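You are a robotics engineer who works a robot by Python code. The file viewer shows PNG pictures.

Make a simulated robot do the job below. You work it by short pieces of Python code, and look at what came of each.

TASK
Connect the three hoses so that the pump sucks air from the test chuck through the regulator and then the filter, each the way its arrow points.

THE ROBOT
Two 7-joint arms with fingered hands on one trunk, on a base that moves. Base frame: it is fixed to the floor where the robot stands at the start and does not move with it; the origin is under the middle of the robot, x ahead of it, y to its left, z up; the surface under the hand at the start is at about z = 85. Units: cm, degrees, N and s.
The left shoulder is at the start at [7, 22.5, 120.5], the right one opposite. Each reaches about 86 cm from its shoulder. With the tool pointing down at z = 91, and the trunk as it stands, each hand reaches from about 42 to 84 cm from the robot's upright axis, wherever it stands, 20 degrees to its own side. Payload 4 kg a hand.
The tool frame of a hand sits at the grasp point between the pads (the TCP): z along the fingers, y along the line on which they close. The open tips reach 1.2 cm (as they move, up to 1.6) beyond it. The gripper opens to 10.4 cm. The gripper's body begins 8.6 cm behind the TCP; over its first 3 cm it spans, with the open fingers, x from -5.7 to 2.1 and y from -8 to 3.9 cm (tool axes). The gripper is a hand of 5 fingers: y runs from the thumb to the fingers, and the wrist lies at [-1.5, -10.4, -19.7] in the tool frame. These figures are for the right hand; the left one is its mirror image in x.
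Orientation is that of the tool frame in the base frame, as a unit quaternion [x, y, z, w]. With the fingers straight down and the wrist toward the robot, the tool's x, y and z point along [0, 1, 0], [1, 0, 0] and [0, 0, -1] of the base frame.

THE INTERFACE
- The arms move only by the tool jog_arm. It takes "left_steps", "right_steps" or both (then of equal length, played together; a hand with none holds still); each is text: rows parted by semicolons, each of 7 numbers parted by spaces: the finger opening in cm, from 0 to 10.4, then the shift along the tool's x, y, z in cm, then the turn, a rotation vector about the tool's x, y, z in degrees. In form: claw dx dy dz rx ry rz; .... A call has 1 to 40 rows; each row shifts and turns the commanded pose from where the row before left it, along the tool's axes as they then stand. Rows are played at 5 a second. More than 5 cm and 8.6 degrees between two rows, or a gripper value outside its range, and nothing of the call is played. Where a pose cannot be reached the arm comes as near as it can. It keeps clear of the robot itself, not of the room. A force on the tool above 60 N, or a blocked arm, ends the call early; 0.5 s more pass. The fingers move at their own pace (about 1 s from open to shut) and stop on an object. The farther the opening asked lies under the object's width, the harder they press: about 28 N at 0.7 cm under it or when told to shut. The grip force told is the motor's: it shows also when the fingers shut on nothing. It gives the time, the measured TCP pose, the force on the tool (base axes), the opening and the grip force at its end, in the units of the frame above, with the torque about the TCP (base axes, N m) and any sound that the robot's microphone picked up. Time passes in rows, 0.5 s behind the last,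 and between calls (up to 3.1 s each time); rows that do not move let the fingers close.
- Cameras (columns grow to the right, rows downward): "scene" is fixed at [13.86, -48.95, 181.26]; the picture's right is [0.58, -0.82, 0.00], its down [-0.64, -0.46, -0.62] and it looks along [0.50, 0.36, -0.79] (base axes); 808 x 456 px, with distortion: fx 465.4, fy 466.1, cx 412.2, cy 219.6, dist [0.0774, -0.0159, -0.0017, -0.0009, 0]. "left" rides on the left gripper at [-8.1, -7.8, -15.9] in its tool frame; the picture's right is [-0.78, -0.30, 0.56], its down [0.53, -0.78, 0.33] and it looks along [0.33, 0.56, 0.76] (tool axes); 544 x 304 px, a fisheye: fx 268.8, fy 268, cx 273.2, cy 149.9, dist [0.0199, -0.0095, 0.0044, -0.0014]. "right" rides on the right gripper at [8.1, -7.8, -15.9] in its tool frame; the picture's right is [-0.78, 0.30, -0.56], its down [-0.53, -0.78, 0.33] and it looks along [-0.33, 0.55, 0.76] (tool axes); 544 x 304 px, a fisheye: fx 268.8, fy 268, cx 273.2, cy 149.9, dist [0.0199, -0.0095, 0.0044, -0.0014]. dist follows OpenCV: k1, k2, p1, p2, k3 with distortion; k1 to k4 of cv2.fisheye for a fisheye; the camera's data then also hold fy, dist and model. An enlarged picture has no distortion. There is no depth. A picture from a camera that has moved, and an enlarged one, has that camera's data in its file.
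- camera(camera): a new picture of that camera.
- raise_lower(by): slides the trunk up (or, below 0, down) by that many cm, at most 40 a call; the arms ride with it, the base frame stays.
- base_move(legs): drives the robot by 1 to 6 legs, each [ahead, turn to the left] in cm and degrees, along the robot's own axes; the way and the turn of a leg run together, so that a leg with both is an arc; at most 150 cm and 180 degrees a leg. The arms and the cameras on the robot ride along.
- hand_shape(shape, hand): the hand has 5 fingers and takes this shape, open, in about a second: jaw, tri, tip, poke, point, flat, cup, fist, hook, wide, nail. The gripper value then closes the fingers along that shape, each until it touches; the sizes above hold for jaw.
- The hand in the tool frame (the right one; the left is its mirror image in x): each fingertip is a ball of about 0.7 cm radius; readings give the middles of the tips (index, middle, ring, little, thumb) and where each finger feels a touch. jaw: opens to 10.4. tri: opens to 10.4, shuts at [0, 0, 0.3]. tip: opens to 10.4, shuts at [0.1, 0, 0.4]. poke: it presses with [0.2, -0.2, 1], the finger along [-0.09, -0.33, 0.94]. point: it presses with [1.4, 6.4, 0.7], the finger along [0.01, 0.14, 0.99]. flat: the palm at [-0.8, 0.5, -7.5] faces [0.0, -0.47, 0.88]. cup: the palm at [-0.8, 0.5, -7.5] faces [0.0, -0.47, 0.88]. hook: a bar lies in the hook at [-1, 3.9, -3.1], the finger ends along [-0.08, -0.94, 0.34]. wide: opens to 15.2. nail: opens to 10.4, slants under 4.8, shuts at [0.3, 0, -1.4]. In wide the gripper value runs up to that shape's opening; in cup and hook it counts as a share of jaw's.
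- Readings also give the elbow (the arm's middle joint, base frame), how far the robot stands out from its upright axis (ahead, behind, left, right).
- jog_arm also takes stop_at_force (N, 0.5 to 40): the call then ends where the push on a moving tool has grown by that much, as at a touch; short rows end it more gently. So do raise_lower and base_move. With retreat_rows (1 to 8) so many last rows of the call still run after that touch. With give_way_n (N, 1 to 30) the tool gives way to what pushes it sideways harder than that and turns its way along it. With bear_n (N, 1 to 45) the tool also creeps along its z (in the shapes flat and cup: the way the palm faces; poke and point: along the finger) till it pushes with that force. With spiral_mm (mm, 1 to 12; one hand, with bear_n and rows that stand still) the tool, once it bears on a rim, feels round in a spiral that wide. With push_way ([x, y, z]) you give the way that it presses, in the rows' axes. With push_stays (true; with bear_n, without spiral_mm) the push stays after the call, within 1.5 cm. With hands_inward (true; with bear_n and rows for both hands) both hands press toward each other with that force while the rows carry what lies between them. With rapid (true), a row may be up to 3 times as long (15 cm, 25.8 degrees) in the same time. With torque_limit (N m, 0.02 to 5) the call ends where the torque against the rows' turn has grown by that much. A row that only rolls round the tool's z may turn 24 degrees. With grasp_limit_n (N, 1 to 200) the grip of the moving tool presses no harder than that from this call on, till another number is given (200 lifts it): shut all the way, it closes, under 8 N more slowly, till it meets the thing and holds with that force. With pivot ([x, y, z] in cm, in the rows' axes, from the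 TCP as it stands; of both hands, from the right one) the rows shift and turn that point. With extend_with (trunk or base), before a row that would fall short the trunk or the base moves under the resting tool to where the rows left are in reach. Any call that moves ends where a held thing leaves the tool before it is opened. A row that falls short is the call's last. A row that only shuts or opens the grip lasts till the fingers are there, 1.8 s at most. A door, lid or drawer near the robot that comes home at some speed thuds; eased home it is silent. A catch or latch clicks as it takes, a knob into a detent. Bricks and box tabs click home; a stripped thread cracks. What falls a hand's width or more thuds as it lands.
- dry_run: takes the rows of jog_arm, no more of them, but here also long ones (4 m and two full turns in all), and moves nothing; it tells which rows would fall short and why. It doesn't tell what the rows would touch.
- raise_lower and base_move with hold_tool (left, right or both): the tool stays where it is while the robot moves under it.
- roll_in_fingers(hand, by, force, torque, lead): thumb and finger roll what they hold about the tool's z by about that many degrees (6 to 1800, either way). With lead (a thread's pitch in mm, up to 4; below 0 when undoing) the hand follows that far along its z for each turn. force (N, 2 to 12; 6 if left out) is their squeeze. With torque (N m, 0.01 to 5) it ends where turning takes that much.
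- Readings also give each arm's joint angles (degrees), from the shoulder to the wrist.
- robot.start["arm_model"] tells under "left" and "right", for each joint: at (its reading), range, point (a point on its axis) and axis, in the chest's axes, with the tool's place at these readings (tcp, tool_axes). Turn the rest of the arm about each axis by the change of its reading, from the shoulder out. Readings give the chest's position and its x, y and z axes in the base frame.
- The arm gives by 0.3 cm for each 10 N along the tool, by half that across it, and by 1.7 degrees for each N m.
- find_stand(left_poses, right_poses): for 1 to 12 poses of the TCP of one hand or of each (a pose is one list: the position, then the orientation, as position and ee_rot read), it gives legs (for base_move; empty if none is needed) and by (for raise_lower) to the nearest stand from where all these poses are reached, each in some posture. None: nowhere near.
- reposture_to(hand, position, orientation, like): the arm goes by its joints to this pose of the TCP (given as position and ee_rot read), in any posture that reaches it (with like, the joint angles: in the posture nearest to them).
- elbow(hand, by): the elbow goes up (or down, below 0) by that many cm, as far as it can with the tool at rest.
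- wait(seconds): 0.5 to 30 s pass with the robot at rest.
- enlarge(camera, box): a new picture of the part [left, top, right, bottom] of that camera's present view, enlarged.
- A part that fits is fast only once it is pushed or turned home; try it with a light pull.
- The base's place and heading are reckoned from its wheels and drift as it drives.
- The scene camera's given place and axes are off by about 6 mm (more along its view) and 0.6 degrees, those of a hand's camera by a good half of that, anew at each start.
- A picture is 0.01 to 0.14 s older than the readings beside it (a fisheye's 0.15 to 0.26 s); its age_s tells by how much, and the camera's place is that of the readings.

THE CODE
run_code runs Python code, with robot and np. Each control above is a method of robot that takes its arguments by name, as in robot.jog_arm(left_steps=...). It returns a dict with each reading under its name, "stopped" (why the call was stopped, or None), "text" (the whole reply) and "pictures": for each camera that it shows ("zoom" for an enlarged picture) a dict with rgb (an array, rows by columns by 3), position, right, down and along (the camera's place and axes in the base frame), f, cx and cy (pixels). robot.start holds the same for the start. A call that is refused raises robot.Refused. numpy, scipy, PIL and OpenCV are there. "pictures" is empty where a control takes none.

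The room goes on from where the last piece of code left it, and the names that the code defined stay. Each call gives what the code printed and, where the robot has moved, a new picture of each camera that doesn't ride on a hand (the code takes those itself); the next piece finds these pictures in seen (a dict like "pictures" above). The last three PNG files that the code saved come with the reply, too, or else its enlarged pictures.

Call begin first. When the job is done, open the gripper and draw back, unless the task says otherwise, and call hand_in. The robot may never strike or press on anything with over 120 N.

Request:
begin()

```text
The code runs in /workdir/runs/start0.
time: 0.0
left_position: [56.23, 5.63, 114.97]
left_ee_rot: [0.707, 0.707, 0.0, 0.0]
left_contact_force: [0.3, -0.6, 0.4]
left_torque: [0.0, -0.01, 0.01]
left_gripper_width: 10.35
left_grip_force: 0.1
left_shape: jaw
left_fingertips: [[-0.59, 5.84, 0.3], [1.17, 5.93, 0.39], [2.85, 5.96, 0.01], [4.36, 5.82, -1.88], [0.02, -5.91, 0.23]]
left_joint angles: [96.4, 25.9, -72.5, 100.4, -116.4, 97.4, -111.5]
left_elbow: [37.33, 35.16, 124.27]
right_position: [46.37, -39.79, 123.88]
right_ee_rot: [0.707, 0.708, 0.0, 0.0]
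right_contact_force: [0.7, -0.1, 0.4]
right_torque: [-0.02, -0.04, -0.01]
right_gripper_width: 10.35
right_grip_force: 0.1
right_shape: jaw
right_fingertips: [[0.66, 5.78, 0.31], [-1.0, 5.92, 0.34], [-2.83, 5.87, -0.01], [-4.25, 5.69, -1.96], [-0.04, -5.91, 0.26]]
right_joint angles: [72.9, 62.9, -18.0, 106.5, 73.4, -115.2, 25.4]
right_elbow: [22.55, -51.74, 117.61]
trunk travel left (down, up): [-70.0, 24.0]
robot x, y, heading: [-0.09, -0.04, 0.1]
stands out: [63.8, 27.0, 42.2, 59.3]
chest position: [-0.01, -0.07, 120.54]
chest axes: [[1.0, 0.0, -0.0002], [0.0, 1.0, 0.0001], [0.0002, -0.0001, 1.0]]
at 0 s; pictures: scene
```

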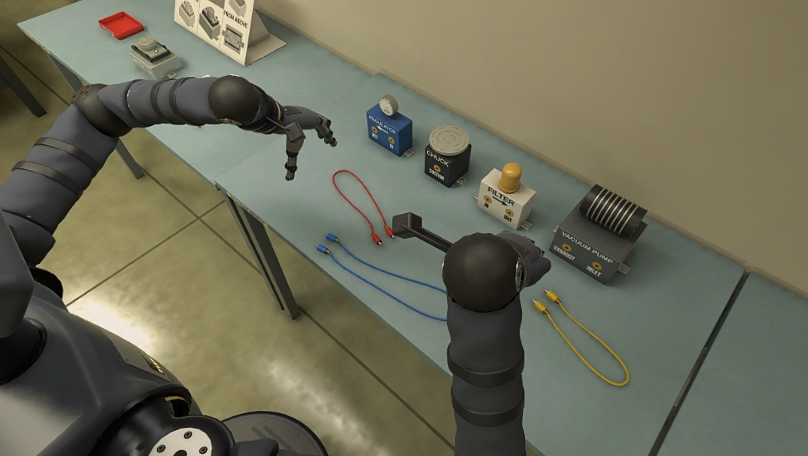

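```python
from PIL import Image
import json
def save(p,name):
    Image.fromarray(p['rgb']).save(name)
print(robot.start.keys())
print(robot.start['arm_model'])
r=robot.enlarge(camera='scene',box=[350,80,550,240]); save(r['pictures']['zoom'],'a.png'); print({k:v for k,v in r['pictures']['zoom'].items() if k!='rgb'}, r['pictures']['zoom']['rgb'].shape)
r=robot.enlarge(camera='scene',box=[470,160,670,320]); save(r['pictures']['zoom'],'b.png')
r=robot.enlarge(camera='scene',box=[100,0,300,100]); save(r['pictures']['zoom'],'c.png')
```

```text
dict_keys(['stopped', 'text', 'time', 'left_position', 'left_ee_rot', 'left_contact_force', 'left_torque', 'left_gripper_width', 'left_grip_force', 'left_shape', 'left_fingertips', 'left_joint angles', 'left_elbow', 'right_position', 'right_ee_rot', 'right_contact_force', 'right_torque', 'right_gripper_width', 'right_grip_force', 'right_shape', 'right_fingertips', 'right_joint angles', 'right_elbow', 'trunk travel left (down, up)', 'robot x, y, heading', 'stands out', 'chest position', 'chest axes', 'pictures', 'arm_model'])
{'left': {'at': [96.43, 25.94, -72.53, 100.43, -116.43, 97.37, -111.49], 'range': [[-66.0, 170.0], [-23.0, 147.0], [-147.0, 147.0], [2.0, 144.0], [-164.0, 164.0], [-115.0, 115.0], [-172.0, 172.0]], 'point': [[6.98, 15.52, 0.01], [6.98, 22.52, 0.01], [15.82, 26.85, 1.0], [37.23, 35.24, 4.02], [41.23, 26.63, 7.53], [45.72, 7.18, 14.3], [49.03, 7.18, 9.91]], 'axis': [[0.0, -1.0, 0.0001], [-0.1122, 0.0001, 0.9937], [-0.8936, -0.4375, -0.1008], [0.2375, -0.2701, -0.9331], [-0.2129, 0.9228, -0.3212], [0.743, 0.3664, 0.5601], [-0.602, 0.0001, 0.7985]], 'slides': [False, False, False, False, False, False, False], 'tcp': [56.17, 5.68, -5.42], 'tool_axes': [[0.0, 1.0, -0.0001], [1.0, 0.0, 0.0002], [0.0002, -0.0001, -1.0]]},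 'right': {'at': [72.86, 62.86, -18.03, 106.5, 73.38, -115.17, 25.37], 'range': [[-66.0, 170.0], [-23.0, 147.0], [-147.0, 147.0], [2.0, 144.0], [-164.0, 164.0], [-115.0, 115.0], [-172.0, 172.0]], 'point': [[6.98, -15.48, 0.01], [6.98, -22.48, 0.01], [11.29, -31.29, -1.32], [22.45, -51.57, -2.76], [27.53, -49.34, 5.7], [35.91, -41.16, 23.23], [39.22, -41.16, 18.83]], 'axis': [[0.0, -1.0, 0.0001], [-0.2945, -0.0001, -0.9556], [0.436, -0.8899, -0.1343], [-0.7174, -0.4337, 0.5451], [0.3972, 0.3882, 0.8316], [0.3431, -0.9032, 0.2577], [0.6015, 0.0005, -0.7989]], 'slides': [False, False, False, False, False, False, False], 'tcp': [46.34, -39.65, 3.5], 'tool_axes': [[-0.0009, 1.0, 0.0], [1.0, 0.0009, -0.0004], [-0.0004, 0.0, -1.0]]}}
{'position': array([ 13.86, -48.95, 181.26]), 'right': array([ 0.578, -0.816,  0.   ]), 'down': array([-0.6424, -0.4551, -0.6166]), 'along': array([ 0.5032,  0.3564, -0.7873]), 'f': 1336.6, 'cx': 296.3, 'cy': 396.8, 'age_s': 0.039} (455, 808, 3)
at 0 s; pictures: a.png, b.png, c.png
```

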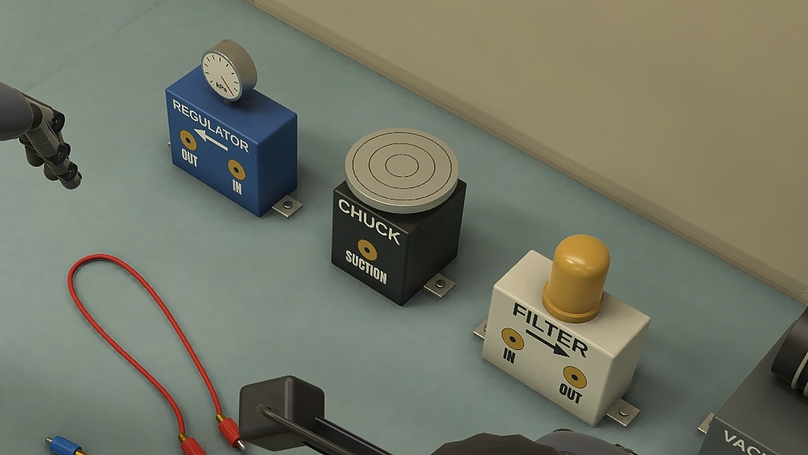

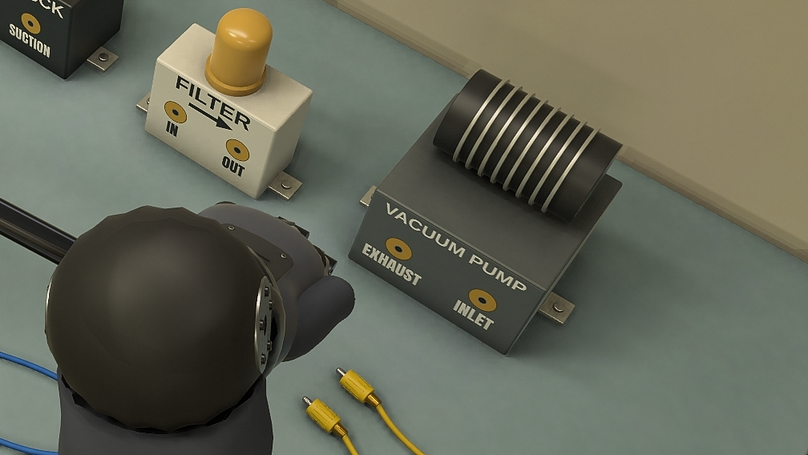

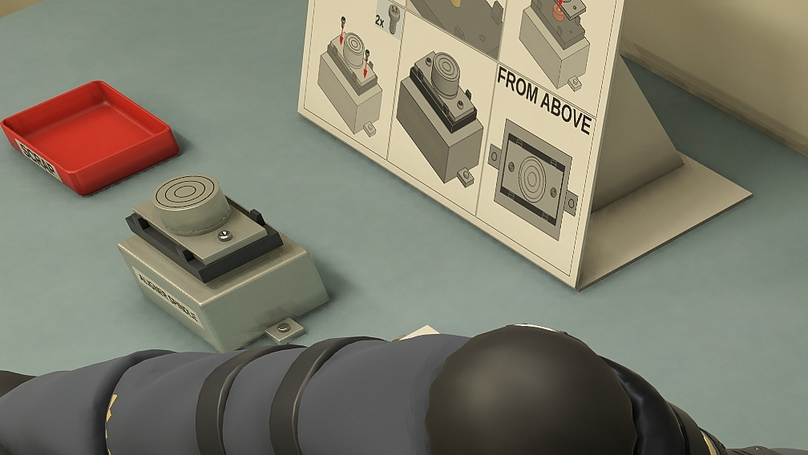

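```python
r=robot.camera(camera='left'); pl=r['pictures']['left']; save(pl,'a.png'); print({k:v for k,v in pl.items() if k!='rgb'})
r=robot.camera(camera='right'); pr=r['pictures']['right']; save(pr,'b.png'); print({k:v for k,v in pr.items() if k!='rgb'})
print(r['text'])
```

```text
{'position': array([ 48.52,  -2.63, 130.93]), 'right': array([-0.2961, -0.7763, -0.5564]), 'down': array([-0.7763,  0.5351, -0.3333]), 'along': array([ 0.5564,  0.3333, -0.7611]), 'f': 268.8, 'cx': 273.2, 'cy': 149.9, 'fy': 268.0, 'dist': array([ 0.0199, -0.0095,  0.0044, -0.0014]), 'model': 'fisheye', 'age_s': 0.213}
{'position': array([ 38.44, -31.52, 139.82]), 'right': array([ 0.2972, -0.7758,  0.5567]), 'down': array([-0.7774, -0.5352, -0.3306]), 'along': array([ 0.5544, -0.3344, -0.7622]), 'f': 268.8, 'cx': 273.2, 'cy': 149.9, 'fy': 268.0, 'dist': array([ 0.0199, -0.0095,  0.0044, -0.0014]), 'model': 'fisheye', 'age_s': 0.246}
taken
at 0 s; pictures: a.png, b.png
```

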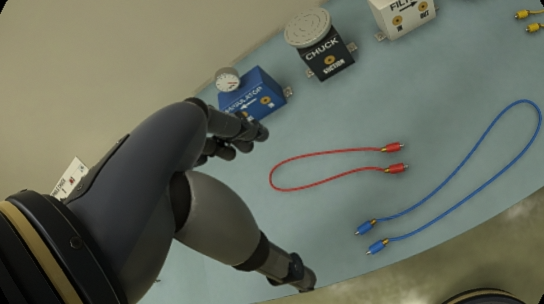

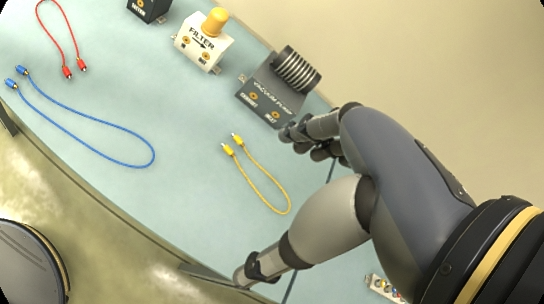

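```python
import cv2
from scipy.spatial.transform import Rotation as Ro
np.set_printoptions(precision=2,suppress=True,linewidth=150)
def ray(p,u,v):
    f=p['f']; fy=p.get('fy',f)
    if 'dist' in p and p.get('dist') is not None:
        K=np.array([[f,0,p['cx']],[0,fy,p['cy']],[0,0,1.]])
        pt=np.array([[[u,v]]],float)
        if p.get('model')=='fisheye':
            x,y=cv2.fisheye.undistortPoints(pt,K,np.array(p['dist'],float))[0,0]
        else:
            x,y=cv2.undistortPoints(pt,K,np.array(p['dist'],float))[0,0]
    else:
        x=(u-p['cx'])/f; y=(v-p['cy'])/fy
    d=x*np.array(p['right'])+y*np.array(p['down'])+np.array(p['along'])
    return np.array(p['position'],float),d/np.linalg.norm(d)
def onz(p,u,v,z):
    o,d=ray(p,u,v); return o+d*(z-o[2])/d[2]
def onplane(p,u,v,p0,n):
    o,d=ray(p,u,v); return o+d*np.dot(np.array(p0)-o,n)/np.dot(d,n)
def tri(*obs):
    A=np.zeros((3,3));b=np.zeros(3);rs=[]
    for p,u,v in obs:
        o,d=ray(p,u,v); M=np.eye(3)-np.outer(d,d); A+=M; b+=M@o; rs.append((o,M))
    x=np.linalg.solve(A,b)
    return x,np.array([np.linalg.norm(M@(x-o)) for o,M in rs])
def proj(p,X):
    X=np.atleast_2d(np.array(X,float))-np.array(p['position'])
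    c=np.stack([X@p['right'],X@p['down'],X@p['along']],1)
    f=p['f']; fy=p.get('fy',f)
    K=np.array([[f,0,p['cx']],[0,fy,p['cy']],[0,0,1.]])
    if p.get('dist') is not None:
        if p.get('model')=='fisheye':
            return cv2.fisheye.projectPoints(c[None],np.zeros(3),np.zeros(3),K,np.array(p['dist'],float))[0][0]
        return cv2.projectPoints(c,np.zeros(3),np.zeros(3),K,np.array(p['dist'],float))[0][:,0]
    return np.stack([f*c[:,0]/c[:,2]+p['cx'],fy*c[:,1]/c[:,2]+p['cy']],1)
def zoom(cam,box,name=None):
    p=robot.enlarge(camera=cam,box=[int(round(b)) for b in box])['pictures']['zoom']
    if name: save(p,name)
    return p
def cam(c,name=None,sc=2):
    p=robot.camera(camera=c)['pictures'][c]
    if name:
        im=Image.fromarray(p['rgb'])
        if c!='scene': im=im.resize((im.width*sc,im.height*sc),Image.LANCZOS)
        im.save(name)
    return p
S0=robot.start['pictures']['scene']
print({k:v for k,v in S0.items() if k!='rgb'})
z1=zoom('scene',[305,200,415,262],'a.png')
z2=zoom('left',[340,130,440,260],'b.png')
z3=zoom('scene',[510,275,590,320],'c.png')
for z in (z1,z2,z3): print({k:v for k,v in z.items() if k!='rgb'},z['rgb'].shape)
```

```text
{'position': array([ 13.86, -48.95, 181.26]), 'right': array([ 0.58, -0.82,  0.  ]), 'down': array([-0.64, -0.46, -0.62]), 'along': array([ 0.5 ,  0.36, -0.79]), 'f': 465.4, 'cx': 412.2, 'cy': 219.6, 'fy': 466.1, 'dist': array([ 0.08, -0.02, -0.  , -0.  ,  0.  ]), 'model': 'radial', 'age_s': 0.039}
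{'position': array([ 13.86, -48.95, 181.26]), 'right': array([ 0.58, -0.82,  0.  ]), 'down': array([-0.64, -0.46, -0.62]), 'along': array([ 0.5 ,  0.36, -0.79]), 'f': 3420.9, 'cx': 785.6, 'cy': 143.9, 'age_s': 0.039} (455, 808, 3)
{'position': array([ 48.52,  -2.63, 130.93]), 'right': array([-0.3 , -0.78, -0.56]), 'down': array([-0.78,  0.54, -0.33]), 'along': array([ 0.56,  0.33, -0.76]), 'f': 927.0, 'cx': -197.2, 'cy': 78.8, 'age_s': 0.213} (544, 544, 3)
{'position': array([ 13.86, -48.95, 181.26]), 'right': array([ 0.58, -0.82,  0.  ]), 'down': array([-0.64, -0.46, -0.62]), 'along': array([ 0.5 ,  0.36, -0.79]), 'f': 4718.6, 'cx': -981.3, 'cy': -556.0, 'age_s': 0.039} (455, 808, 3)
at 0 s; pictures: a.png, b.png, c.png
```

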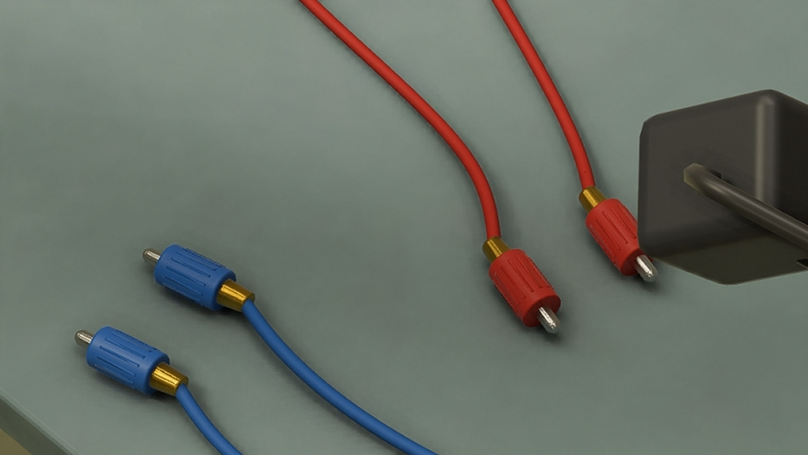

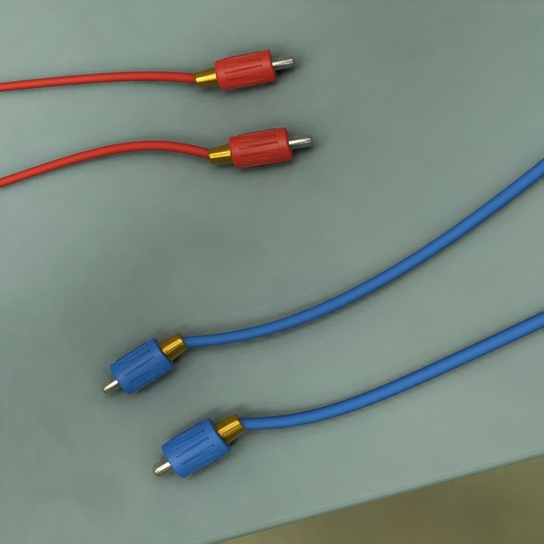

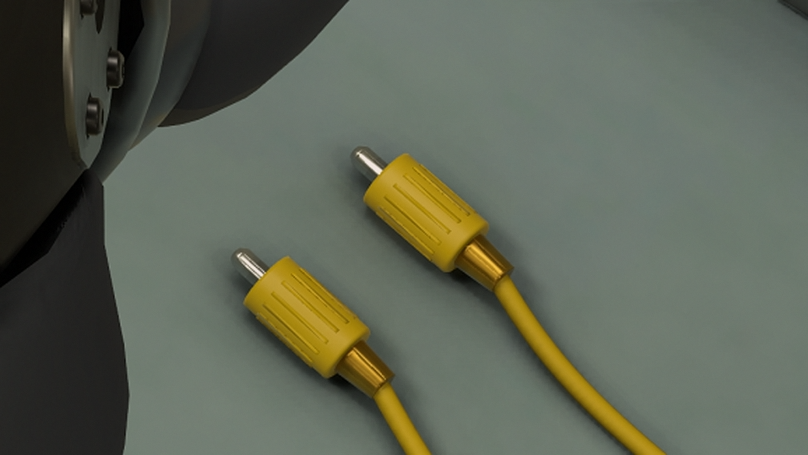

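```python
zl=zoom('left',[220,0,440,125],'a.png')
zr=zoom('right',[120,0,340,170],'b.png')
zs=zoom('scene',[350,90,630,290],'c.png')
for z in (zl,zr,zs): print(z['f'],z['rgb'].shape)
```

```text
528.1 (544, 544, 3)
541.4 (544, 544, 3)
1068.0 (455, 808, 3)
at 0 s; pictures: a.png, b.png, c.png
```

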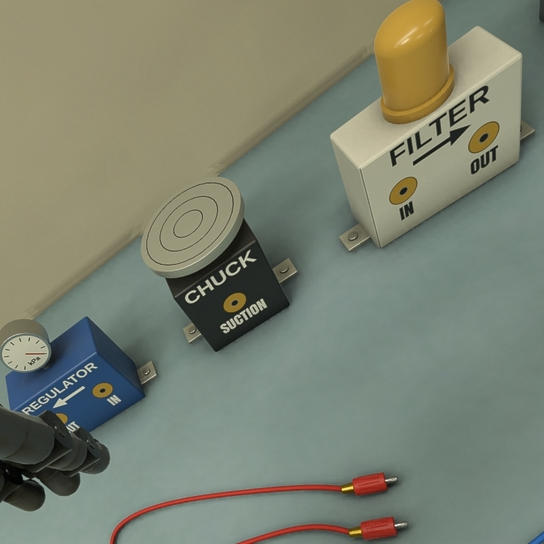

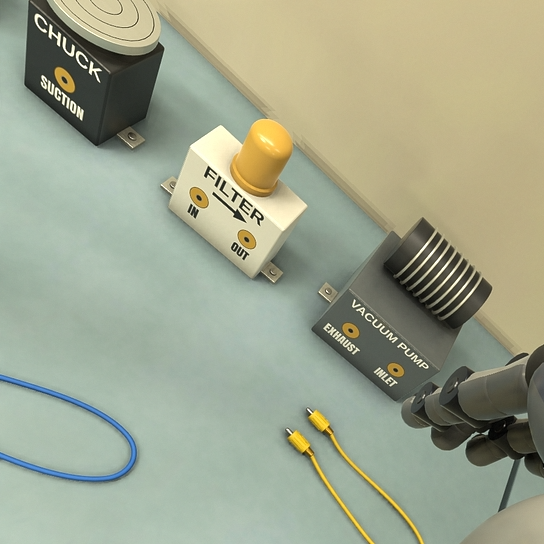

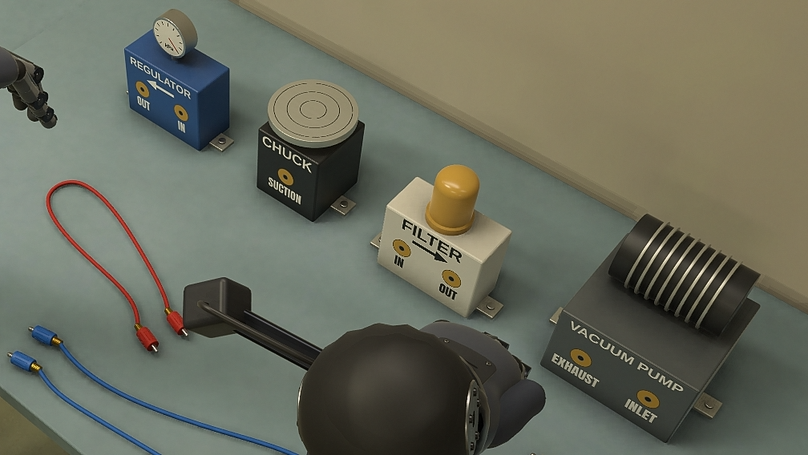

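```python
print('chuck',tri((zl,235,302),(zr,64.5,79.5),(zs,286,177)))
print('fin',tri((zl,403,191),(zr,199,198),(zs,402,248)))
print('fout',tri((zl,484,137),(zr,246.5,239),(zs,451.5,279)))
print('rin',tri((zl,102.5,390.5),(zs,181,114)))
print('rout',tri((zl,62,419),(zs,142.5,90)))
print('pexh',tri((zr,350.5,330.5),(zs,580.5,358)))
print('pin',tri((zr,395.5,370.5),(zs,648,399)))
print('screws',tri((zl,285,270),(zr,132,136),(zs,343,204)),tri((zr,272.5,271),(zs,491,307)))
# corner bottom
print('chuck corner',tri((zl,289,305),(zr,98,146),(zs,312,221)))
print('filter corner',tri((zl,520,159),(zr,254,280),(zs,467,318)))
print('red1',tri((z1,525,288),(z2,260,147)),'tip',tri((z1,555,329),(z2,312,142)))
print('red2',tri((z1,618,236),(z2,245,70)),'tip',tri((z1,653,278),(z2,294,63)))
print('blue1',tri((z1,195,277),(z2,142,367)),'tip',tri((z1,144,254),(z2,105,389)))
print('blue2',tri((z1,128,361),(z2,195,448)),'tip',tri((z1,76,336),(z2,155,472)))
print('y1',tri((z3,425,212),(zr,319,421)),'tip',tri((z3,355,150),(zr,307,408)))
print('y2',tri((z3,307,317),(zr,299,442)),'tip',tri((z3,236,252),(zr,286,429)))
```

```text
chuck (array([88.8 , -3.97, 91.  ]), array([0.34, 0.4 , 0.74]))
fin (array([ 87.14, -20.41,  90.91]), array([0.32, 0.44, 0.76]))
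fout (array([ 86.37, -26.92,  91.03]), array([0.3 , 0.38, 0.68]))
rin (array([90.5 , 12.58, 91.14]), array([0.5, 0.5]))
rout (array([90.33, 18.33, 91.93]), array([0.71, 0.71]))
pexh (array([ 84.96, -42.54,  91.01]), array([0.54, 0.54]))
pin (array([ 84.04, -50.01,  91.15]), array([0.58, 0.58]))
screws (array([92.43, -9.98, 86.81]), array([0.46, 0.37, 0.82])) (array([ 90.11, -31.09,  85.51]), array([0.49, 0.49]))
chuck corner (array([88.5 , -8.25, 86.26]), array([0.35, 0.48, 0.8 ]))
filter corner (array([ 86.24, -29.86,  86.26]), array([0.33, 0.48, 0.76]))
red1 (array([63.07, -3.14, 88.1 ]), array([0.28, 0.28])) tip (array([62.24, -4.98, 88.13]), array([0.34, 0.34]))
red2 (array([66.47, -4.47, 88.24]), array([0.31, 0.31])) tip (array([65.84, -6.32, 87.91]), array([0.4, 0.4]))
blue1 (array([56.8 ,  5.76, 88.88]), array([0.18, 0.18])) tip (array([56.54,  7.62, 89.05]), array([0.08, 0.08]))
blue2 (array([53.19,  5.48, 88.53]), array([0.12, 0.12])) tip (array([52.9 ,  7.38, 88.75]), array([0.06, 0.06]))
y1 (array([ 73.16, -44.88,  88.13]), array([0.5, 0.5])) tip (array([ 73.78, -42.93,  88.03]), array([0.49, 0.49]))
y2 (array([ 69.15, -43.85,  88.41]), array([0.48, 0.48])) tip (array([ 69.66, -41.89,  88.42]), array([0.5, 0.5]))
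at 0 s; pictures: none, as the robot has not moved
```

```python
ST={}
def upd(r):
    ST.update({k:v for k,v in r.items() if k!='pictures'}); return r
upd(robot.start)
for sh in ['tri','tip','nail']:
    r=upd(robot.hand_shape(shape=sh,hand='right'))
    print(sh,r['right_gripper_width'],r['right_fingertips'])
    for w in [4.0,2.5,1.6]:
        r=upd(robot.jog_arm(right_steps=f'{w} 0 0 0 0 0 0'))
        print('  ',w,r['right_gripper_width'],r['right_fingertips'])
    zoom('right',[150,60,450,304],sh+'.png')
print(r['text'])
```

```text
tri 10.21 [[0.78, 5.83, 0.35], [-0.91, 5.87, 0.37], [-2.54, -0.77, -4.94], [-3.61, -0.94, -5.57], [-0.04, -5.91, 0.26]]
   4.0 3.99 [[0.91, 2.67, 0.41], [-0.89, 2.63, 0.4], [-2.53, -0.67, -5.5], [-3.57, -0.78, -6.27], [-0.01, -2.76, 0.31]]
   2.5 2.45 [[0.84, 1.98, 0.28], [-0.97, 1.82, 0.36], [-2.5, -0.72, -5.61], [-3.57, -0.78, -6.27], [-0.03, -1.9, 0.31]]
   1.6 1.46 [[0.81, 1.43, 0.34], [-0.94, 1.19, 0.3], [-2.52, -0.7, -5.73], [-3.61, -0.79, -6.36], [0.0, -1.09, 0.2]]
tip 9.58 [[0.15, 5.68, 0.31], [-0.91, -0.31, -4.5], [-2.52, -0.69, -5.64], [-3.55, -0.78, -6.23], [-0.01, -5.78, 0.24]]
   4.0 3.9 [[0.03, 2.71, 0.4], [-0.77, -0.42, -4.73], [-2.54, -0.68, -5.49], [-3.7, -0.82, -6.26], [0.07, -2.63, 0.24]]
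   2.5 2.24 [[0.05, 1.86, 0.43], [-0.88, -0.41, -4.7], [-2.54, -0.68, -5.49], [-3.64, -0.76, -6.08], [0.02, -2.02, 0.35]]
   1.6 1.28 [[0.08, 1.34, 0.39], [-0.77, -0.4, -4.61], [-2.42, -0.67, -5.69], [-3.65, -0.78, -6.21], [-0.01, -1.36, 0.32]]
nail 9.29 [[0.01, 5.75, 0.19], [-0.77, -0.4, -4.61], [-2.42, -0.67, -5.69], [-3.65, -0.78, -6.21], [-0.01, -5.81, 0.2]]
   4.0 4.0 [[0.19, 2.61, -1.4], [-0.89, -0.39, -4.66], [-2.57, -0.77, -5.42], [-3.65, -0.78, -6.21], [0.11, -2.71, -1.55]]
   2.5 2.49 [[0.18, 1.87, -1.41], [-0.89, -0.39, -4.66], [-2.57, -0.77, -5.42], [-3.71, -0.84, -6.15], [0.17, -1.96, -1.48]]
   1.6 1.57 [[0.25, 1.46, -1.37], [-0.96, -0.46, -4.82], [-2.51, -0.76, -5.6], [-3.71, -0.84, -6.15], [0.14, -1.49, -1.63]]
time: 14.8
left_position: [56.23, 5.63, 114.97]
left_ee_rot: [0.707, 0.707, 0.0, 0.0]
left_contact_force: [0.1, -0.1, 0.2]
left_mean force: [-0.23, 0.2, -0.15]
left_torque: [0.05, 0.0, 0.01]
left_gripper_width: 10.35
left_grip_force: 0.1
left_shape: jaw
left_fingertips: [[-0.59, 5.84, 0.3], [1.17, 5.93, 0.39], [2.85, 5.96, 0.01], [4.36, 5.82, -1.88], [0.02, -5.91, 0.23]]
left_joint angles: [96.4, 25.9, -72.5, 100.4, -116.4, 97.4, -111.5]
left_elbow: [37.33, 35.16, 124.27]
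right_position: [46.37, -39.79, 123.88]
right_ee_rot: [0.707, 0.708, 0.0, 0.0]
right_contact_force: [0.9, -0.1, 0.0]
right_mean force: [-0.04, -0.1, -0.04]
right_torque: [-0.01, 0.0, 0.0]
right_gripper_width: 1.57
right_grip_force: 0.0
right_shape: nail
right_fingertips: [[0.25, 1.46, -1.37], [-0.96, -0.46, -4.82], [-2.51, -0.76, -5.6], [-3.71, -0.84, -6.15], [0.14, -1.49, -1.63]]
right_joint angles: [72.9, 62.9, -18.0, 106.5, 73.4, -115.2, 25.4]
right_elbow: [22.55, -51.74, 117.61]
right joints allow a turn about the tool's z of: [110.0, -90.0]
trunk travel left (down, up): [-70.0, 24.0]
robot x, y, heading: [-0.09, -0.04, 0.1]
stands out: [63.8, 27.0, 42.2, 59.3]
chest position: [-0.01, -0.07, 120.54]
chest axes: [[1.0, 0.0, -0.0002], [0.0, 1.0, 0.0001], [0.0002, -0.0001, 1.0]]
at 15 s; pictures: scene, tri.png, tip.png, nail.png
```

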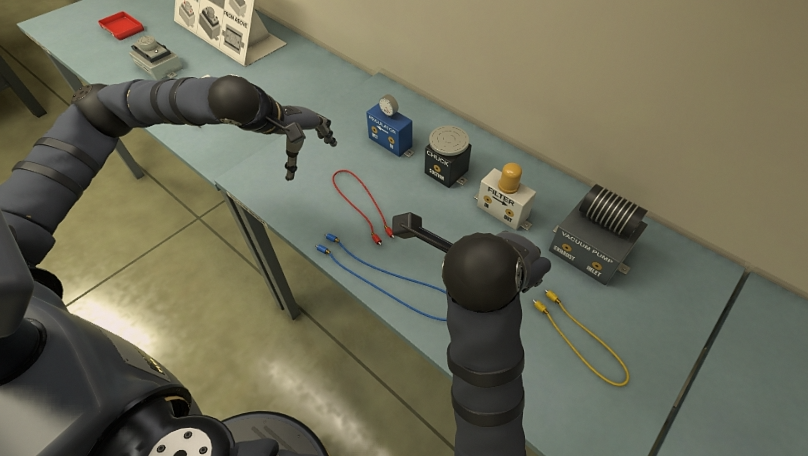

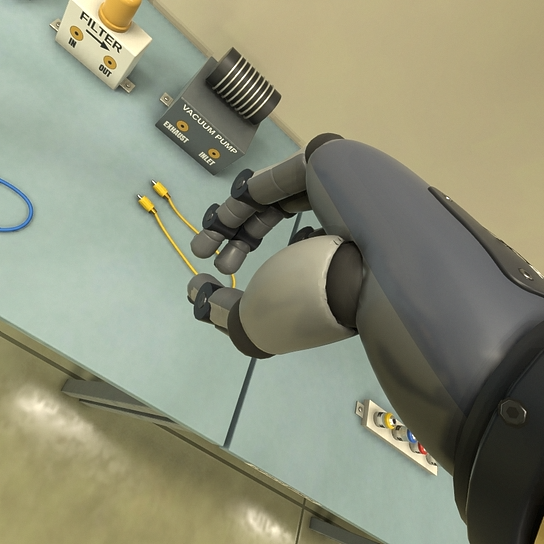

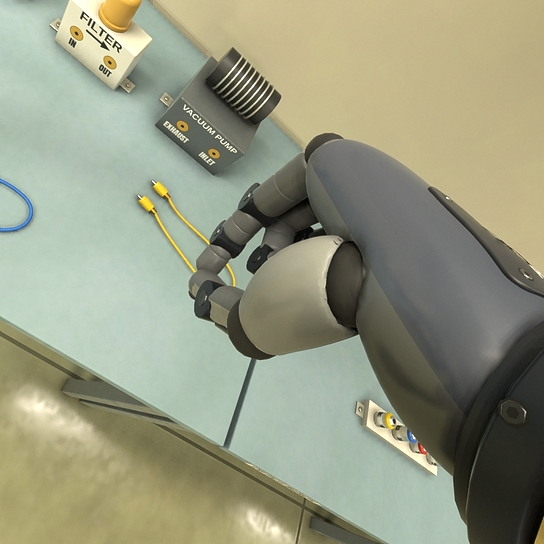

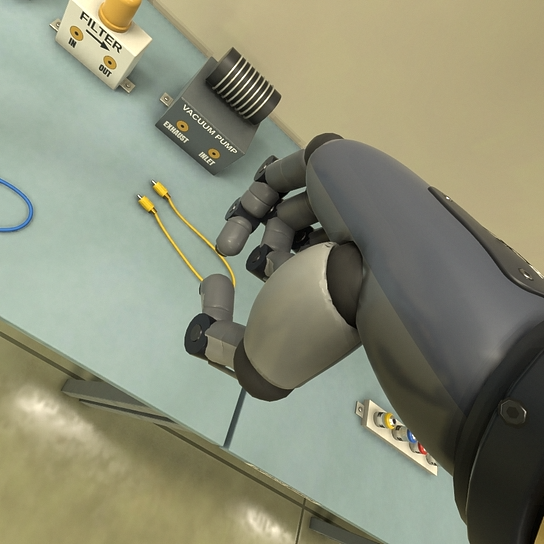

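```python
from scipy.optimize import least_squares
AM=robot.start['arm_model']
def fk(h,q):
    m=AM[h]; R=np.eye(3); t=np.zeros(3); pts=[]
    for i in range(7):
        a=np.array(m['axis'][i]); a=a/np.linalg.norm(a); p=np.array(m['point'][i])
        pts.append(R@p+t)
        Ri=Ro.from_rotvec(a*np.radians(q[i]-m['at'][i])).as_matrix()
        t=t+R@(p-Ri@p); R=R@Ri
    return R@np.array(m['tcp'])+t, R@np.array(m['tool_axes']).T, pts
def ik(h,P,R,chest,q0=None,n=6):
    m=AM[h]; rg=np.array(m['range']); mid=rg.mean(1); half=(rg[:,1]-rg[:,0])/2
    out=[]; rs=np.random.RandomState(0)
    for k in range(n):
        qi=np.array(q0 if q0 is not None else m['at']) if k==0 else mid+half*rs.uniform(-.7,.7,7)
        qi=np.clip(qi,rg[:,0]+1,rg[:,1]-1)
        def f(q):
            p,Rr,_=fk(h,q)
            return np.r_[p+chest-P,30*Ro.from_matrix(Rr@R.T).as_rotvec(),0.1*((q-mid)/half)**3]
        s=least_squares(f,qi,bounds=(rg[:,0],rg[:,1]),max_nfev=60)
        e=np.linalg.norm(s.fun[:6]); out.append((round(e,2),np.round(s.x),round(np.min(half-abs(s.x-mid))),np.round(fk(h,s.x)[2][3]+chest)))
    return out
def Rg(h,yaw,tilt=0,roll=0):
    # pin direction has heading yaw (deg); tilt: fingers lean toward the pin; roll about the pin axis
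    a=np.array([np.cos(np.radians(yaw)),np.sin(np.radians(yaw)),0]); z=np.array([0,0,-1.])
    t=np.radians(tilt); zz=z*np.cos(t)+a*np.sin(t); ax=a*np.cos(t)-z*np.sin(t)
    x=ax if h=='right' else -ax
    R=np.stack([x,np.cross(zz,x),zz],1)
    return Ro.from_rotvec(a*np.radians(roll)).as_matrix()@R
def pose(h):
    return np.array(ST[h+'_position']),Ro.from_quat(ST[h+'_ee_rot']).as_matrix()
for u,v in [(220,190),(330,275),(445,362),(540,450)]: print('edge',onz(S0,u,v,85.5))
print('leg',onz(S0,295,318,0),'base',onz(S0,290,415,25),onz(S0,325,450,25))
print('wall',onz(S0,400,75,85.5),onz(S0,745,268,85.5))
for bx in (0,15):
  for zc in (120.5,):
    ch=np.array([bx,0,zc])
    for nm,h,P,yaw in [('pin','right',(82,-50,91),-6),('fout','right',(84,-27,91),-6),('chuck','right',(86.5,-4,91),-4),('rout','right',(88,18,91),0),('rout','left',(88,18,91),0),('chuck','left',(86.5,-4,91),-4),('fin','left',(85,-20,91),-6),('y1','right',(73,-45,87),72),('b2','right',(53,5,87),98),('r1','left',(63,-3,87),-114)]:
        o=ik(h,np.array(P),Rg(h,yaw),ch,n=3)
        print(bx,zc,nm,h,[ (a[0],a[1].tolist(),a[2]) for a in o[:2]])
```

```text
edge [53.23 42.75 85.5 ]
edge [50.07  0.7  85.5 ]
edge [ 48.11 -33.14  85.5 ]
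edge [ 44.48 -56.37  85.5 ]
leg [58.18 42.97  0.  ] base [27.18  7.91 25.  ] [26.07 -7.94 25.  ]
wall [123.73  33.96  85.5 ] [108.36 -77.71  85.5 ]
0 120.5 pin right [(np.float64(10.67), [79.0, 16.0, -50.0, 7.0, 14.0, -71.0, 92.0], 5), (np.float64(10.67), [78.0, 12.0, 28.0, 7.0, -63.0, -69.0, 88.0], 5)]
0 120.5 fout right [(np.float64(10.79), [79.0, -3.0, -24.0, 7.0, -13.0, -82.0, 104.0], 5), (np.float64(10.79), [79.0, -4.0, -6.0, 7.0, -31.0, -81.0, 103.0], 5)]
0 120.5 chuck right [(np.float64(16.41), [79.0, -18.0, -38.0, 7.0, 1.0, -84.0, 116.0], 5), (np.float64(16.4), [80.0, -17.0, -51.0, 7.0, 14.0, -84.0, 117.0], 5)]
0 120.5 rout right [(np.float64(25.07), [82.0, -23.0, -90.0, 16.0, 54.0, -80.0, 129.0], 0), (np.float64(25.07), [82.0, -23.0, -90.0, 16.0, 54.0, -80.0, 129.0], 0)]
0 120.5 rout left [(np.float64(14.08), [82.0, -7.0, -86.0, 7.0, -133.0, 77.0, -72.0], 5), (np.float64(14.08), [79.0, -9.0, -28.0, 7.0, -11.0, -78.0, 104.0], 5)]
0 120.5 chuck left [(np.float64(17.81), [82.0, -21.0, -84.0, 7.0, -134.0, 80.0, -64.0], 2), (np.float64(17.81), [81.0, -21.0, -80.0, 7.0, 41.0, -80.0, 116.0], 2)]
0 120.5 fin left [(np.float64(23.36), [82.0, -23.0, -90.0, 19.0, -127.0, 80.0, -54.0], 0), (np.float64(23.36), [82.0, -23.0, -90.0, 19.0, 53.0, -80.0, 126.0], 0)]
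0 120.5 y1 right [(np.float64(0.0), [58.0, 33.0, -35.0, 43.0, 37.0, -56.0, 17.0], 41), (np.float64(0.0), [57.0, 33.0, -33.0, 43.0, 35.0, -57.0, 16.0], 41)]
0 120.5 b2 right [(np.float64(0.0), [68.0, 14.0, -89.0, 97.0, 32.0, -79.0, 79.0], 36), (np.float64(0.0), [68.0, 14.0, -89.0, 97.0, 32.0, -79.0, 79.0], 36)]
0 120.5 r1 left [(np.float64(0.0), [83.0, 13.0, -105.0, 76.0, -124.0, 47.0, -124.0], 36), (np.float64(0.0), [60.0, 12.0, -69.0, 76.0, 37.0, -64.0, 37.0], 35)]
15 120.5 pin right [(np.float64(0.0), [71.0, 28.0, -51.0, 31.0, 19.0, -92.0, 93.0], 23), (np.float64(0.0), [68.0, 7.0, 38.0, 31.0, -67.0, -83.0, 72.0], 29)]
15 120.5 fout right [(np.float64(0.0), [72.0, 7.0, -52.0, 32.0, 15.0, -105.0, 109.0], 10), (np.float64(0.0), [66.0, -3.0, -9.0, 32.0, -30.0, -104.0, 97.0], 11)]
15 120.5 chuck right [(np.float64(5.28), [78.0, -22.0, -32.0, 7.0, -5.0, -98.0, 118.0], 1), (np.float64(5.28), [79.0, -22.0, -50.0, 7.0, 13.0, -98.0, 119.0], 1)]
15 120.5 rout right [(np.float64(15.85), [82.0, -23.0, -90.0, 26.0, 58.0, -94.0, 137.0], 0), (np.float64(15.85), [82.0, -23.0, -90.0, 26.0, 58.0, -94.0, 137.0], 0)]
15 120.5 rout left [(np.float64(2.27), [81.0, -9.0, -92.0, 7.0, -126.0, 91.0, -71.0], 5), (np.float64(2.27), [78.0, -11.0, -33.0, 7.0, -6.0, -92.0, 105.0], 5)]
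15 120.5 chuck left [(np.float64(7.25), [81.0, -23.0, -90.0, 14.0, -127.0, 95.0, -57.0], 0), (np.float64(7.25), [81.0, -23.0, -90.0, 14.0, 53.0, -95.0, 122.0], 0)]
15 120.5 fin left [(np.float64(14.77), [81.0, -23.0, -90.0, 31.0, -123.0, 95.0, -44.0], 0), (np.float64(14.77), [81.0, -23.0, -90.0, 31.0, 57.0, -95.0, 136.0], 0)]
15 120.5 y1 right [(np.float64(0.0), [25.0, 54.0, -21.0, 91.0, 38.0, -67.0, 34.0], 48), (np.float64(0.0), [26.0, 55.0, -24.0, 91.0, 39.0, -66.0, 36.0], 49)]
15 120.5 b2 right [(np.float64(0.0), [74.0, 11.0, -105.0, 121.0, 32.0, -94.0, 106.0], 21), (np.float64(0.0), [53.0, 13.0, -87.0, 121.0, 18.0, -103.0, 87.0], 12)]
15 120.5 r1 left [(np.float64(0.0), [81.0, 21.0, -105.0, 110.0, -143.0, 65.0, -99.0], 21), (np.float64(0.0), [44.0, 18.0, -65.0, 110.0, 22.0, -84.0, 48.0], 31)]
at 15 s; pictures: none, as the robot has not moved
```

```python
W={'left':10.35,'right':3.0}
def rows_to(P0,R0,P1,R1,w,step=2.5,ang=6,n=None):
    P0=np.array(P0,float);P1=np.array(P1,float)
    rv=Ro.from_matrix(R0.T@R1).as_rotvec()
    if n is None: n=max(1,int(np.ceil(max(np.linalg.norm(P1-P0)/step,np.degrees(np.linalg.norm(rv))/ang))))
    rows=[];R=R0.copy()
    for i in range(n):
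        d=R.T@(P1-P0)/n
        rows.append([w,*d,*np.degrees(rv/n)])
        R=R@Ro.from_rotvec(rv/n).as_matrix()
    return rows
def fmt(rows): return '; '.join(' '.join(f'{x:.4f}' for x in r) for r in rows)
def rep(h,r=None):
    P,R=pose(h)
    print(h,'P',P,'x',R[:,0],'z',R[:,2],'F',ST[h+'_contact_force'],'w',ST[h+'_gripper_width'],'g',ST[h+'_grip_force'],'q',ST[h+'_joint angles'],'stop',ST.get('stopped'))
    if r is not None:
        for l in r['text'].split('\n'):
            k=l.split(':')[0]
            if not (k.startswith('left_') or k.startswith('right_') or k in('time','trunk travel left (down, up)','robot x, y, heading','stands out','chest position','chest axes') or 'joints allow' in k) or (k.startswith(h) and ('touch' in k or 'mean' in k)): print('   >',l)
def path_rows(h,wps,w=None,step=2.5,ang=6):
    P,R=pose(h); rows=[]
    if w is None: w=W[h]
    for P1,R1 in wps:
        if P1 is None: P1=P
        if R1 is None: R1=R
        rows+=rows_to(P,R,P1,R1,w,step,ang); P,R=np.array(P1,float),R1
    return rows
def go(h,wps,w=None,step=2.5,ang=6,quiet=False,**kw):
    if w is not None: W[h]=w
    rows=path_rows(h,wps,None,step,ang)
    for i in range(0,len(rows),40):
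        r=upd(robot.jog_arm(**{h+'_steps':fmt(rows[i:i+40])},**kw))
        if r['stopped']: break
    if not quiet or r['stopped']: rep(h,r)
    return r
def dry(h,wps):
    P,R=pose(h); rows=[]
    for P1,R1 in wps:
        if P1 is None: P1=P
        if R1 is None: R1=R
        rows+=rows_to(P,R,P1,R1,W[h],8,15); P,R=np.array(P1,float),R1
    print(robot.dry_run(**{h+'_steps':fmt(rows)})['text'])
def rel(h,d,w=None,step=2.5,**kw):
    P,R=pose(h); return go(h,[(P+np.array(d),None)],w,step,**kw)
r=upd(robot.hand_shape(shape='tri',hand='right'))
r=upd(robot.base_move(legs=[[18,0]])); print(r['text'])
```

```text
time: 18.0
left_position: [74.52, 5.63, 115.04]
left_ee_rot: [0.707, 0.707, 0.0, 0.0]
left_contact_force: [-0.4, 1.3, -0.2]
left_torque: [-0.01, 0.01, 0.02]
left_gripper_width: 10.37
left_grip_force: 0.1
left_shape: jaw
left_fingertips: [[-0.59, 5.84, 0.3], [1.17, 5.93, 0.39], [2.85, 5.96, 0.01], [4.36, 5.82, -1.88], [0.02, -5.91, 0.23]]
left_joint angles: [96.4, 25.9, -72.6, 100.4, -116.4, 97.3, -111.5]
left_elbow: [55.6, 35.21, 124.51]
right_position: [64.57, -39.68, 123.91]
right_ee_rot: [0.707, 0.707, 0.0, 0.0]
right_contact_force: [-0.4, 0.6, 0.6]
right_torque: [0.02, -0.01, -0.02]
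right_gripper_width: 9.76
right_grip_force: 0.1
right_shape: tri
right_fingertips: [[0.71, 5.7, 0.38], [-0.89, 5.85, 0.35], [-2.49, -0.72, -5.49], [-3.71, -0.84, -6.15], [-0.01, -5.9, 0.27]]
right_joint angles: [72.9, 62.9, -18.0, 106.5, 73.4, -115.2, 25.4]
right_elbow: [40.57, -51.7, 117.52]
trunk travel left (down, up): [-70.0, 24.0]
robot x, y, heading: [18.29, -0.17, -0.1]
stands out: [63.7, 27.0, 42.2, 59.3]
chest position: [18.23, -0.11, 120.33]
chest axes: [[1.0, -0.0002, 0.0007], [0.0002, 1.0, 0.0001], [-0.0007, -0.0001, 1.0]]
at 18 s; pictures: scene
```

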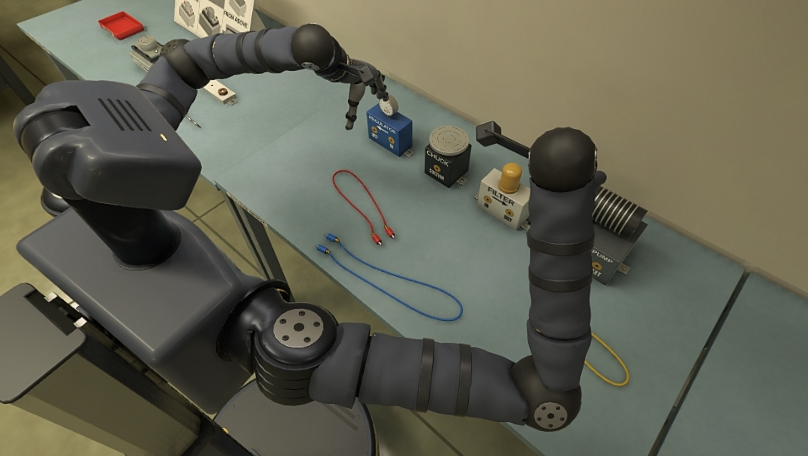

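```python
PORT={'rout':np.array([90.3,18.9,91]),'rin':np.array([90.5,12.6,91]),'chuck':np.array([88.8,-4,91.]),'fin':np.array([87.1,-20.4,91]),'fout':np.array([86.4,-26.9,91]),'pexh':np.array([85,-42.5,91]),'pin':np.array([84,-50,91.])}
def look(c,X,half=46,name=None,base=None):
    p=base if base is not None else cam(c)
    u,v=proj(p,X)[0]
    Wd,Hh=(808,456) if c=='scene' else (544,304)
    hv=half*Hh/Wd if c=='scene' else half
    u=np.clip(u,half,Wd-half); v=np.clip(v,hv,Hh-hv)
    z=zoom(c,[u-half,v-hv,u+half,v+hv],name)
    z['cam']=c
    if c!='scene': z['tcp']=pose(c)
    return z
def montage(ims,name,cols=3,sz=None):
    ims=[i['rgb'] if isinstance(i,dict) else i for i in ims]
    h=max(i.shape[0] for i in ims); w=max(i.shape[1] for i in ims)
    rows=(len(ims)+cols-1)//cols
    M=np.zeros((rows*h,cols*w,3),np.uint8)
    for k,i in enumerate(ims): M[k//cols*h:k//cols*h+i.shape[0],k%cols*w:k%cols*w+i.shape[1]]=i
    Image.fromarray(M).save(name)
dry('right',[((66,-44,104),Rg('right',90))])
go('right',[((66,-44,104),Rg('right',90))],w=3.0)
p=cam('right','a.png')
zs_=[look('right',PORT[k],base=p) for k in ('fout','pexh','pin')]+[look('right',(71,-44,86.5),base=p)]
montage(zs_,'b.png',2)
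```

```text
every row is in reach
right fingertips at the last pose, as now bent (base frame): [[71.8, -43.2, 103.6], [72.0, -44.9, 103.6], [65.4, -46.6, 109.6], [65.3, -47.8, 110.3], [60.2, -44.1, 103.9]]
right P [ 66.07 -44.06 104.11] x [-0.  1. -0.] z [-0. -0. -1.] F [-0.3, -1.3, -0.6] w 2.95 g 0.1 q [38.3, 92.5, -33.5, 113.9, 78.4, -59.7, 26.2] stop None
at 23 s; pictures: scene, a.png, b.png
```

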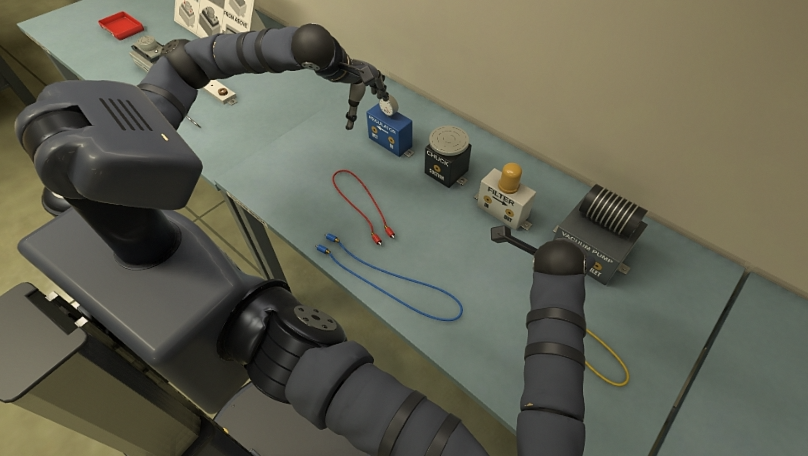

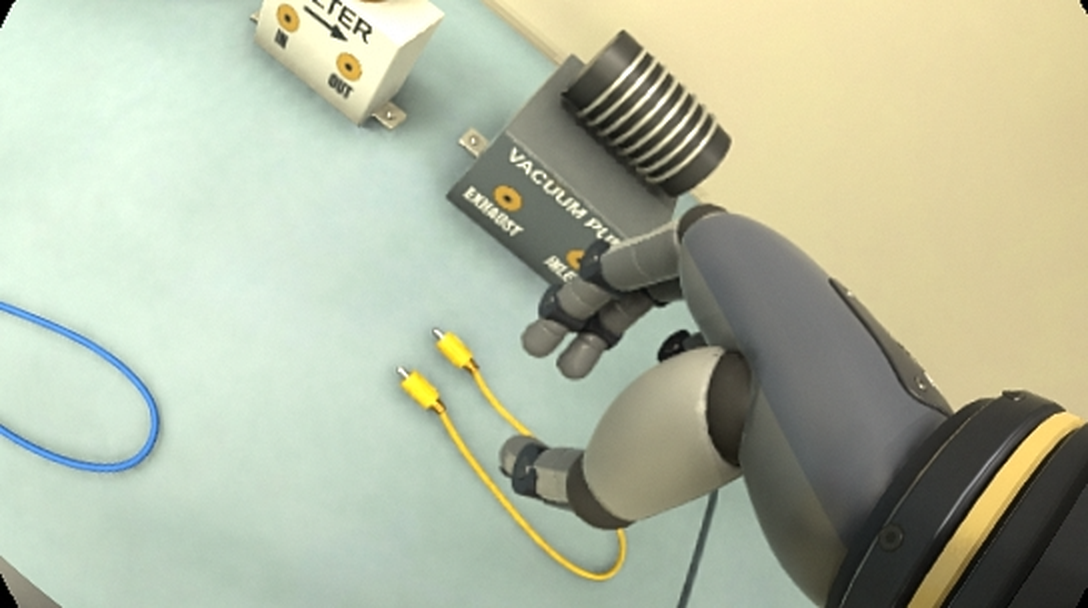

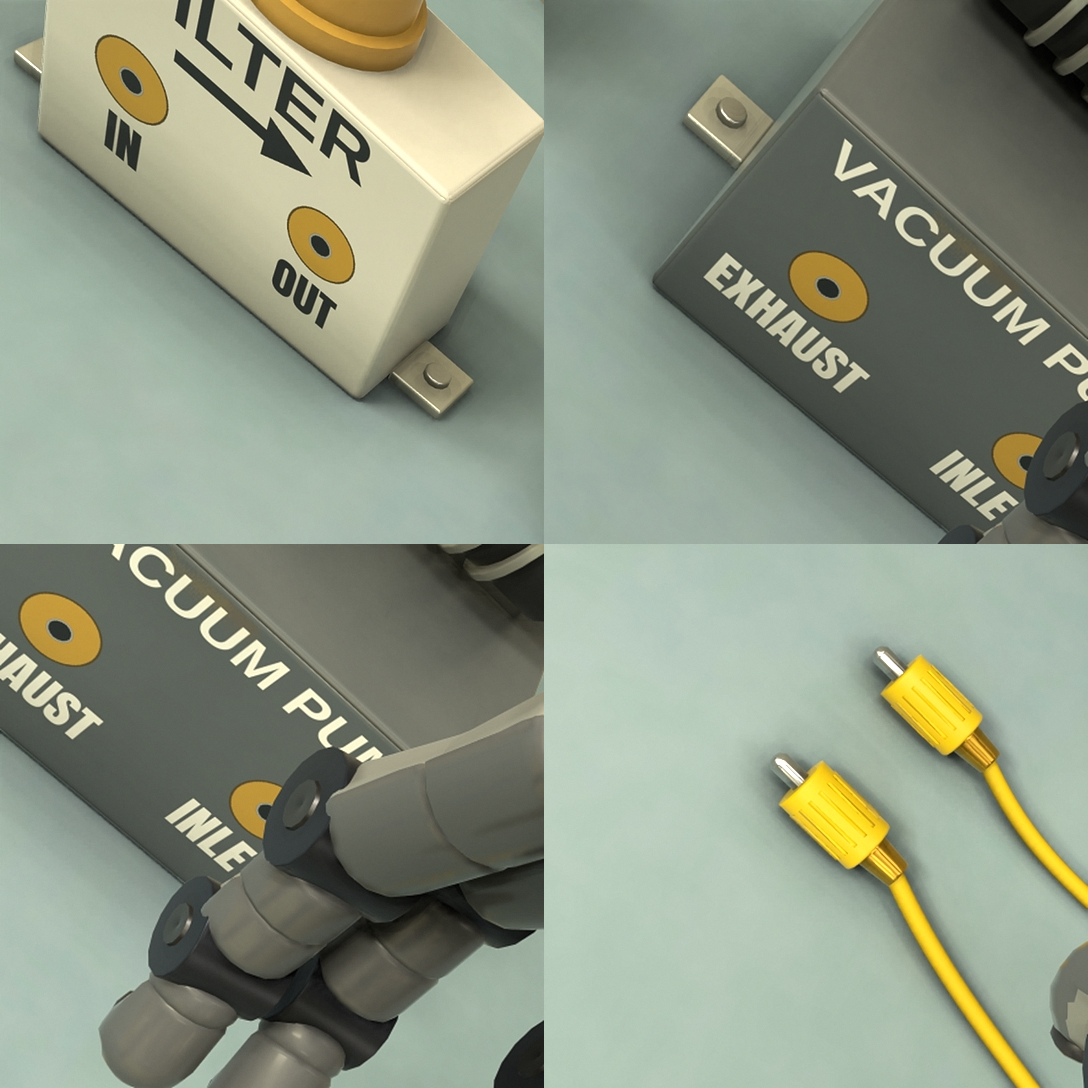

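```python
def holes(z,minA=12):
    im=z['rgb']; hsv=cv2.cvtColor(im,cv2.COLOR_RGB2HSV)
    m=((hsv[...,0]>=13)&(hsv[...,0]<=27)&(hsv[...,1]>125)&(hsv[...,2]>70)).astype(np.uint8)
    cs,hi=cv2.findContours(m,cv2.RETR_CCOMP,cv2.CHAIN_APPROX_NONE); out=[]
    if hi is None: return out
    for c,h_ in zip(cs,hi[0]):
        if h_[3]>=0 and cv2.contourArea(c)>minA and len(c)>=8:
            par=cs[h_[3]]; ratio=cv2.contourArea(par)/cv2.contourArea(c)
            if 5<ratio<20:
                e=cv2.fitEllipse(c); E=cv2.fitEllipse(par)
                if np.hypot(e[0][0]-E[0][0],e[0][1]-E[0][1])<0.08*max(E[1]): out.append((np.array(e[0]),e[1],E[1]))
    return out
OBS=[]
def addobs(z,keys=None):
    for c,e,E in holes(z):
        best=min(PORT,key=lambda k:np.linalg.norm(proj(z,PORT[k])[0]-c))
        d=np.linalg.norm(proj(z,PORT[best])[0]-c)*np.linalg.norm(PORT[best]-z['position'])/z['f']
        if d<2.0: OBS.append((best,z,c,E))
for z in zs_[:2]: addobs(z)
YV=[zs_[3]]
def survey(h,P,R,keys,extra=None):
    go(h,[(P,R)],quiet=True); upd(robot.wait(seconds=0.5)); p=cam(h); out=[]
    for k in keys:
        u,v=proj(p,PORT[k])[0]
        if 10<u<534 and 5<v<300:
            z=look(h,PORT[k],base=p); n=len(OBS); addobs(z); out.append(z)
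    if extra is not None:
        z=look(h,extra,base=p); YV.append(z); out.append(z)
    return p,out
allz=[]
for P,yaw,t in [((66,-54,100),90,0),((70,-52,100),60,0),((68,-42,99),50,10),((68,-32,100),80,15),((70,-40,100),10,25)]:
    p,o=survey('right',np.array(P),Rg('right',yaw,t),['fout','pexh','pin'],(71,-44,86.5)); allz.append(p); rep('right')
montage(allz,'a.png',2); montage(YV,'b.png',3)
print([(o[0],o[2]) for o in OBS])
```

```text
right P [ 66.01 -53.99  99.88] x [-0.  1. -0.] z [-0. -0. -1.] F [0.3, -0.3, 0.0] w 2.99 g 0.0 q [33.3, 97.8, -41.5, 98.6, 92.4, -44.3, 4.8] stop None
right P [ 69.94 -52.01  99.99] x [0.5  0.86 0.01] z [ 0.  0. -1.] F [0.5, 0.5, -0.4] w 2.99 g 0.2 q [37.2, 82.2, -33.2, 102.5, 57.1, -70.3, 50.6] stop None
right P [ 68.02 -42.25  99.08] x [0.63 0.76 0.17] z [ 0.11  0.13 -0.99] F [0.2, -1.0, 0.1] w 2.99 g 0.1 q [33.7, 80.7, -33.2, 119.6, 49.8, -76.5, 80.3] stop None
right P [ 68.12 -31.82  99.96] x [0.17 0.95 0.26] z [ 0.05  0.25 -0.97] F [0.3, 0.1, -0.4] w 2.99 g 0.0 q [35.1, 76.4, -32.5, 122.7, 61.2, -65.2, 58.2] stop None
right P [ 69.83 -40.06 100.11] x [0.89 0.16 0.43] z [ 0.42  0.08 -0.91] F [0.5, -0.3, -0.5] w 2.99 g 0.1 q [36.6, 62.5, -32.3, 122.2, 29.2, -106.5, 119.7] stop None
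[('fout', array([319.77, 245.49])), ('fin', array([130.8 ,  81.01])), ('pexh', array([283.49, 287.68])), ('pin', array([520.33, 476.36])), ('pexh', array([310.51, 287.2 ])), ('pin', array([295.18, 303.7 ])), ('pexh', array([52.55, 84.99])), ('pexh', array([336.13, 311.37])), ('pin', array([307.71, 289.81])), ('fout', array([351.96, 307.38])), ('fin', array([ 64.37, 283.9 ])), ('pexh', array([302.97, 300.32])), ('pin', array([270.97, 286.32])), ('fout', array([296.55, 302.67])), ('fin', array([ 48.92, 193.67])), ('fin', array([126.51, 405.66])), ('fout', array([354.41, 219.3 ])), ('pexh', array([301.07, 278.99])), ('pin', array([518.23, 101.39])), ('pexh', array([ 47.79, 484.82])), ('pin', array([284.81, 290.89]))]
at 34 s; pictures: scene, a.png, b.png
```

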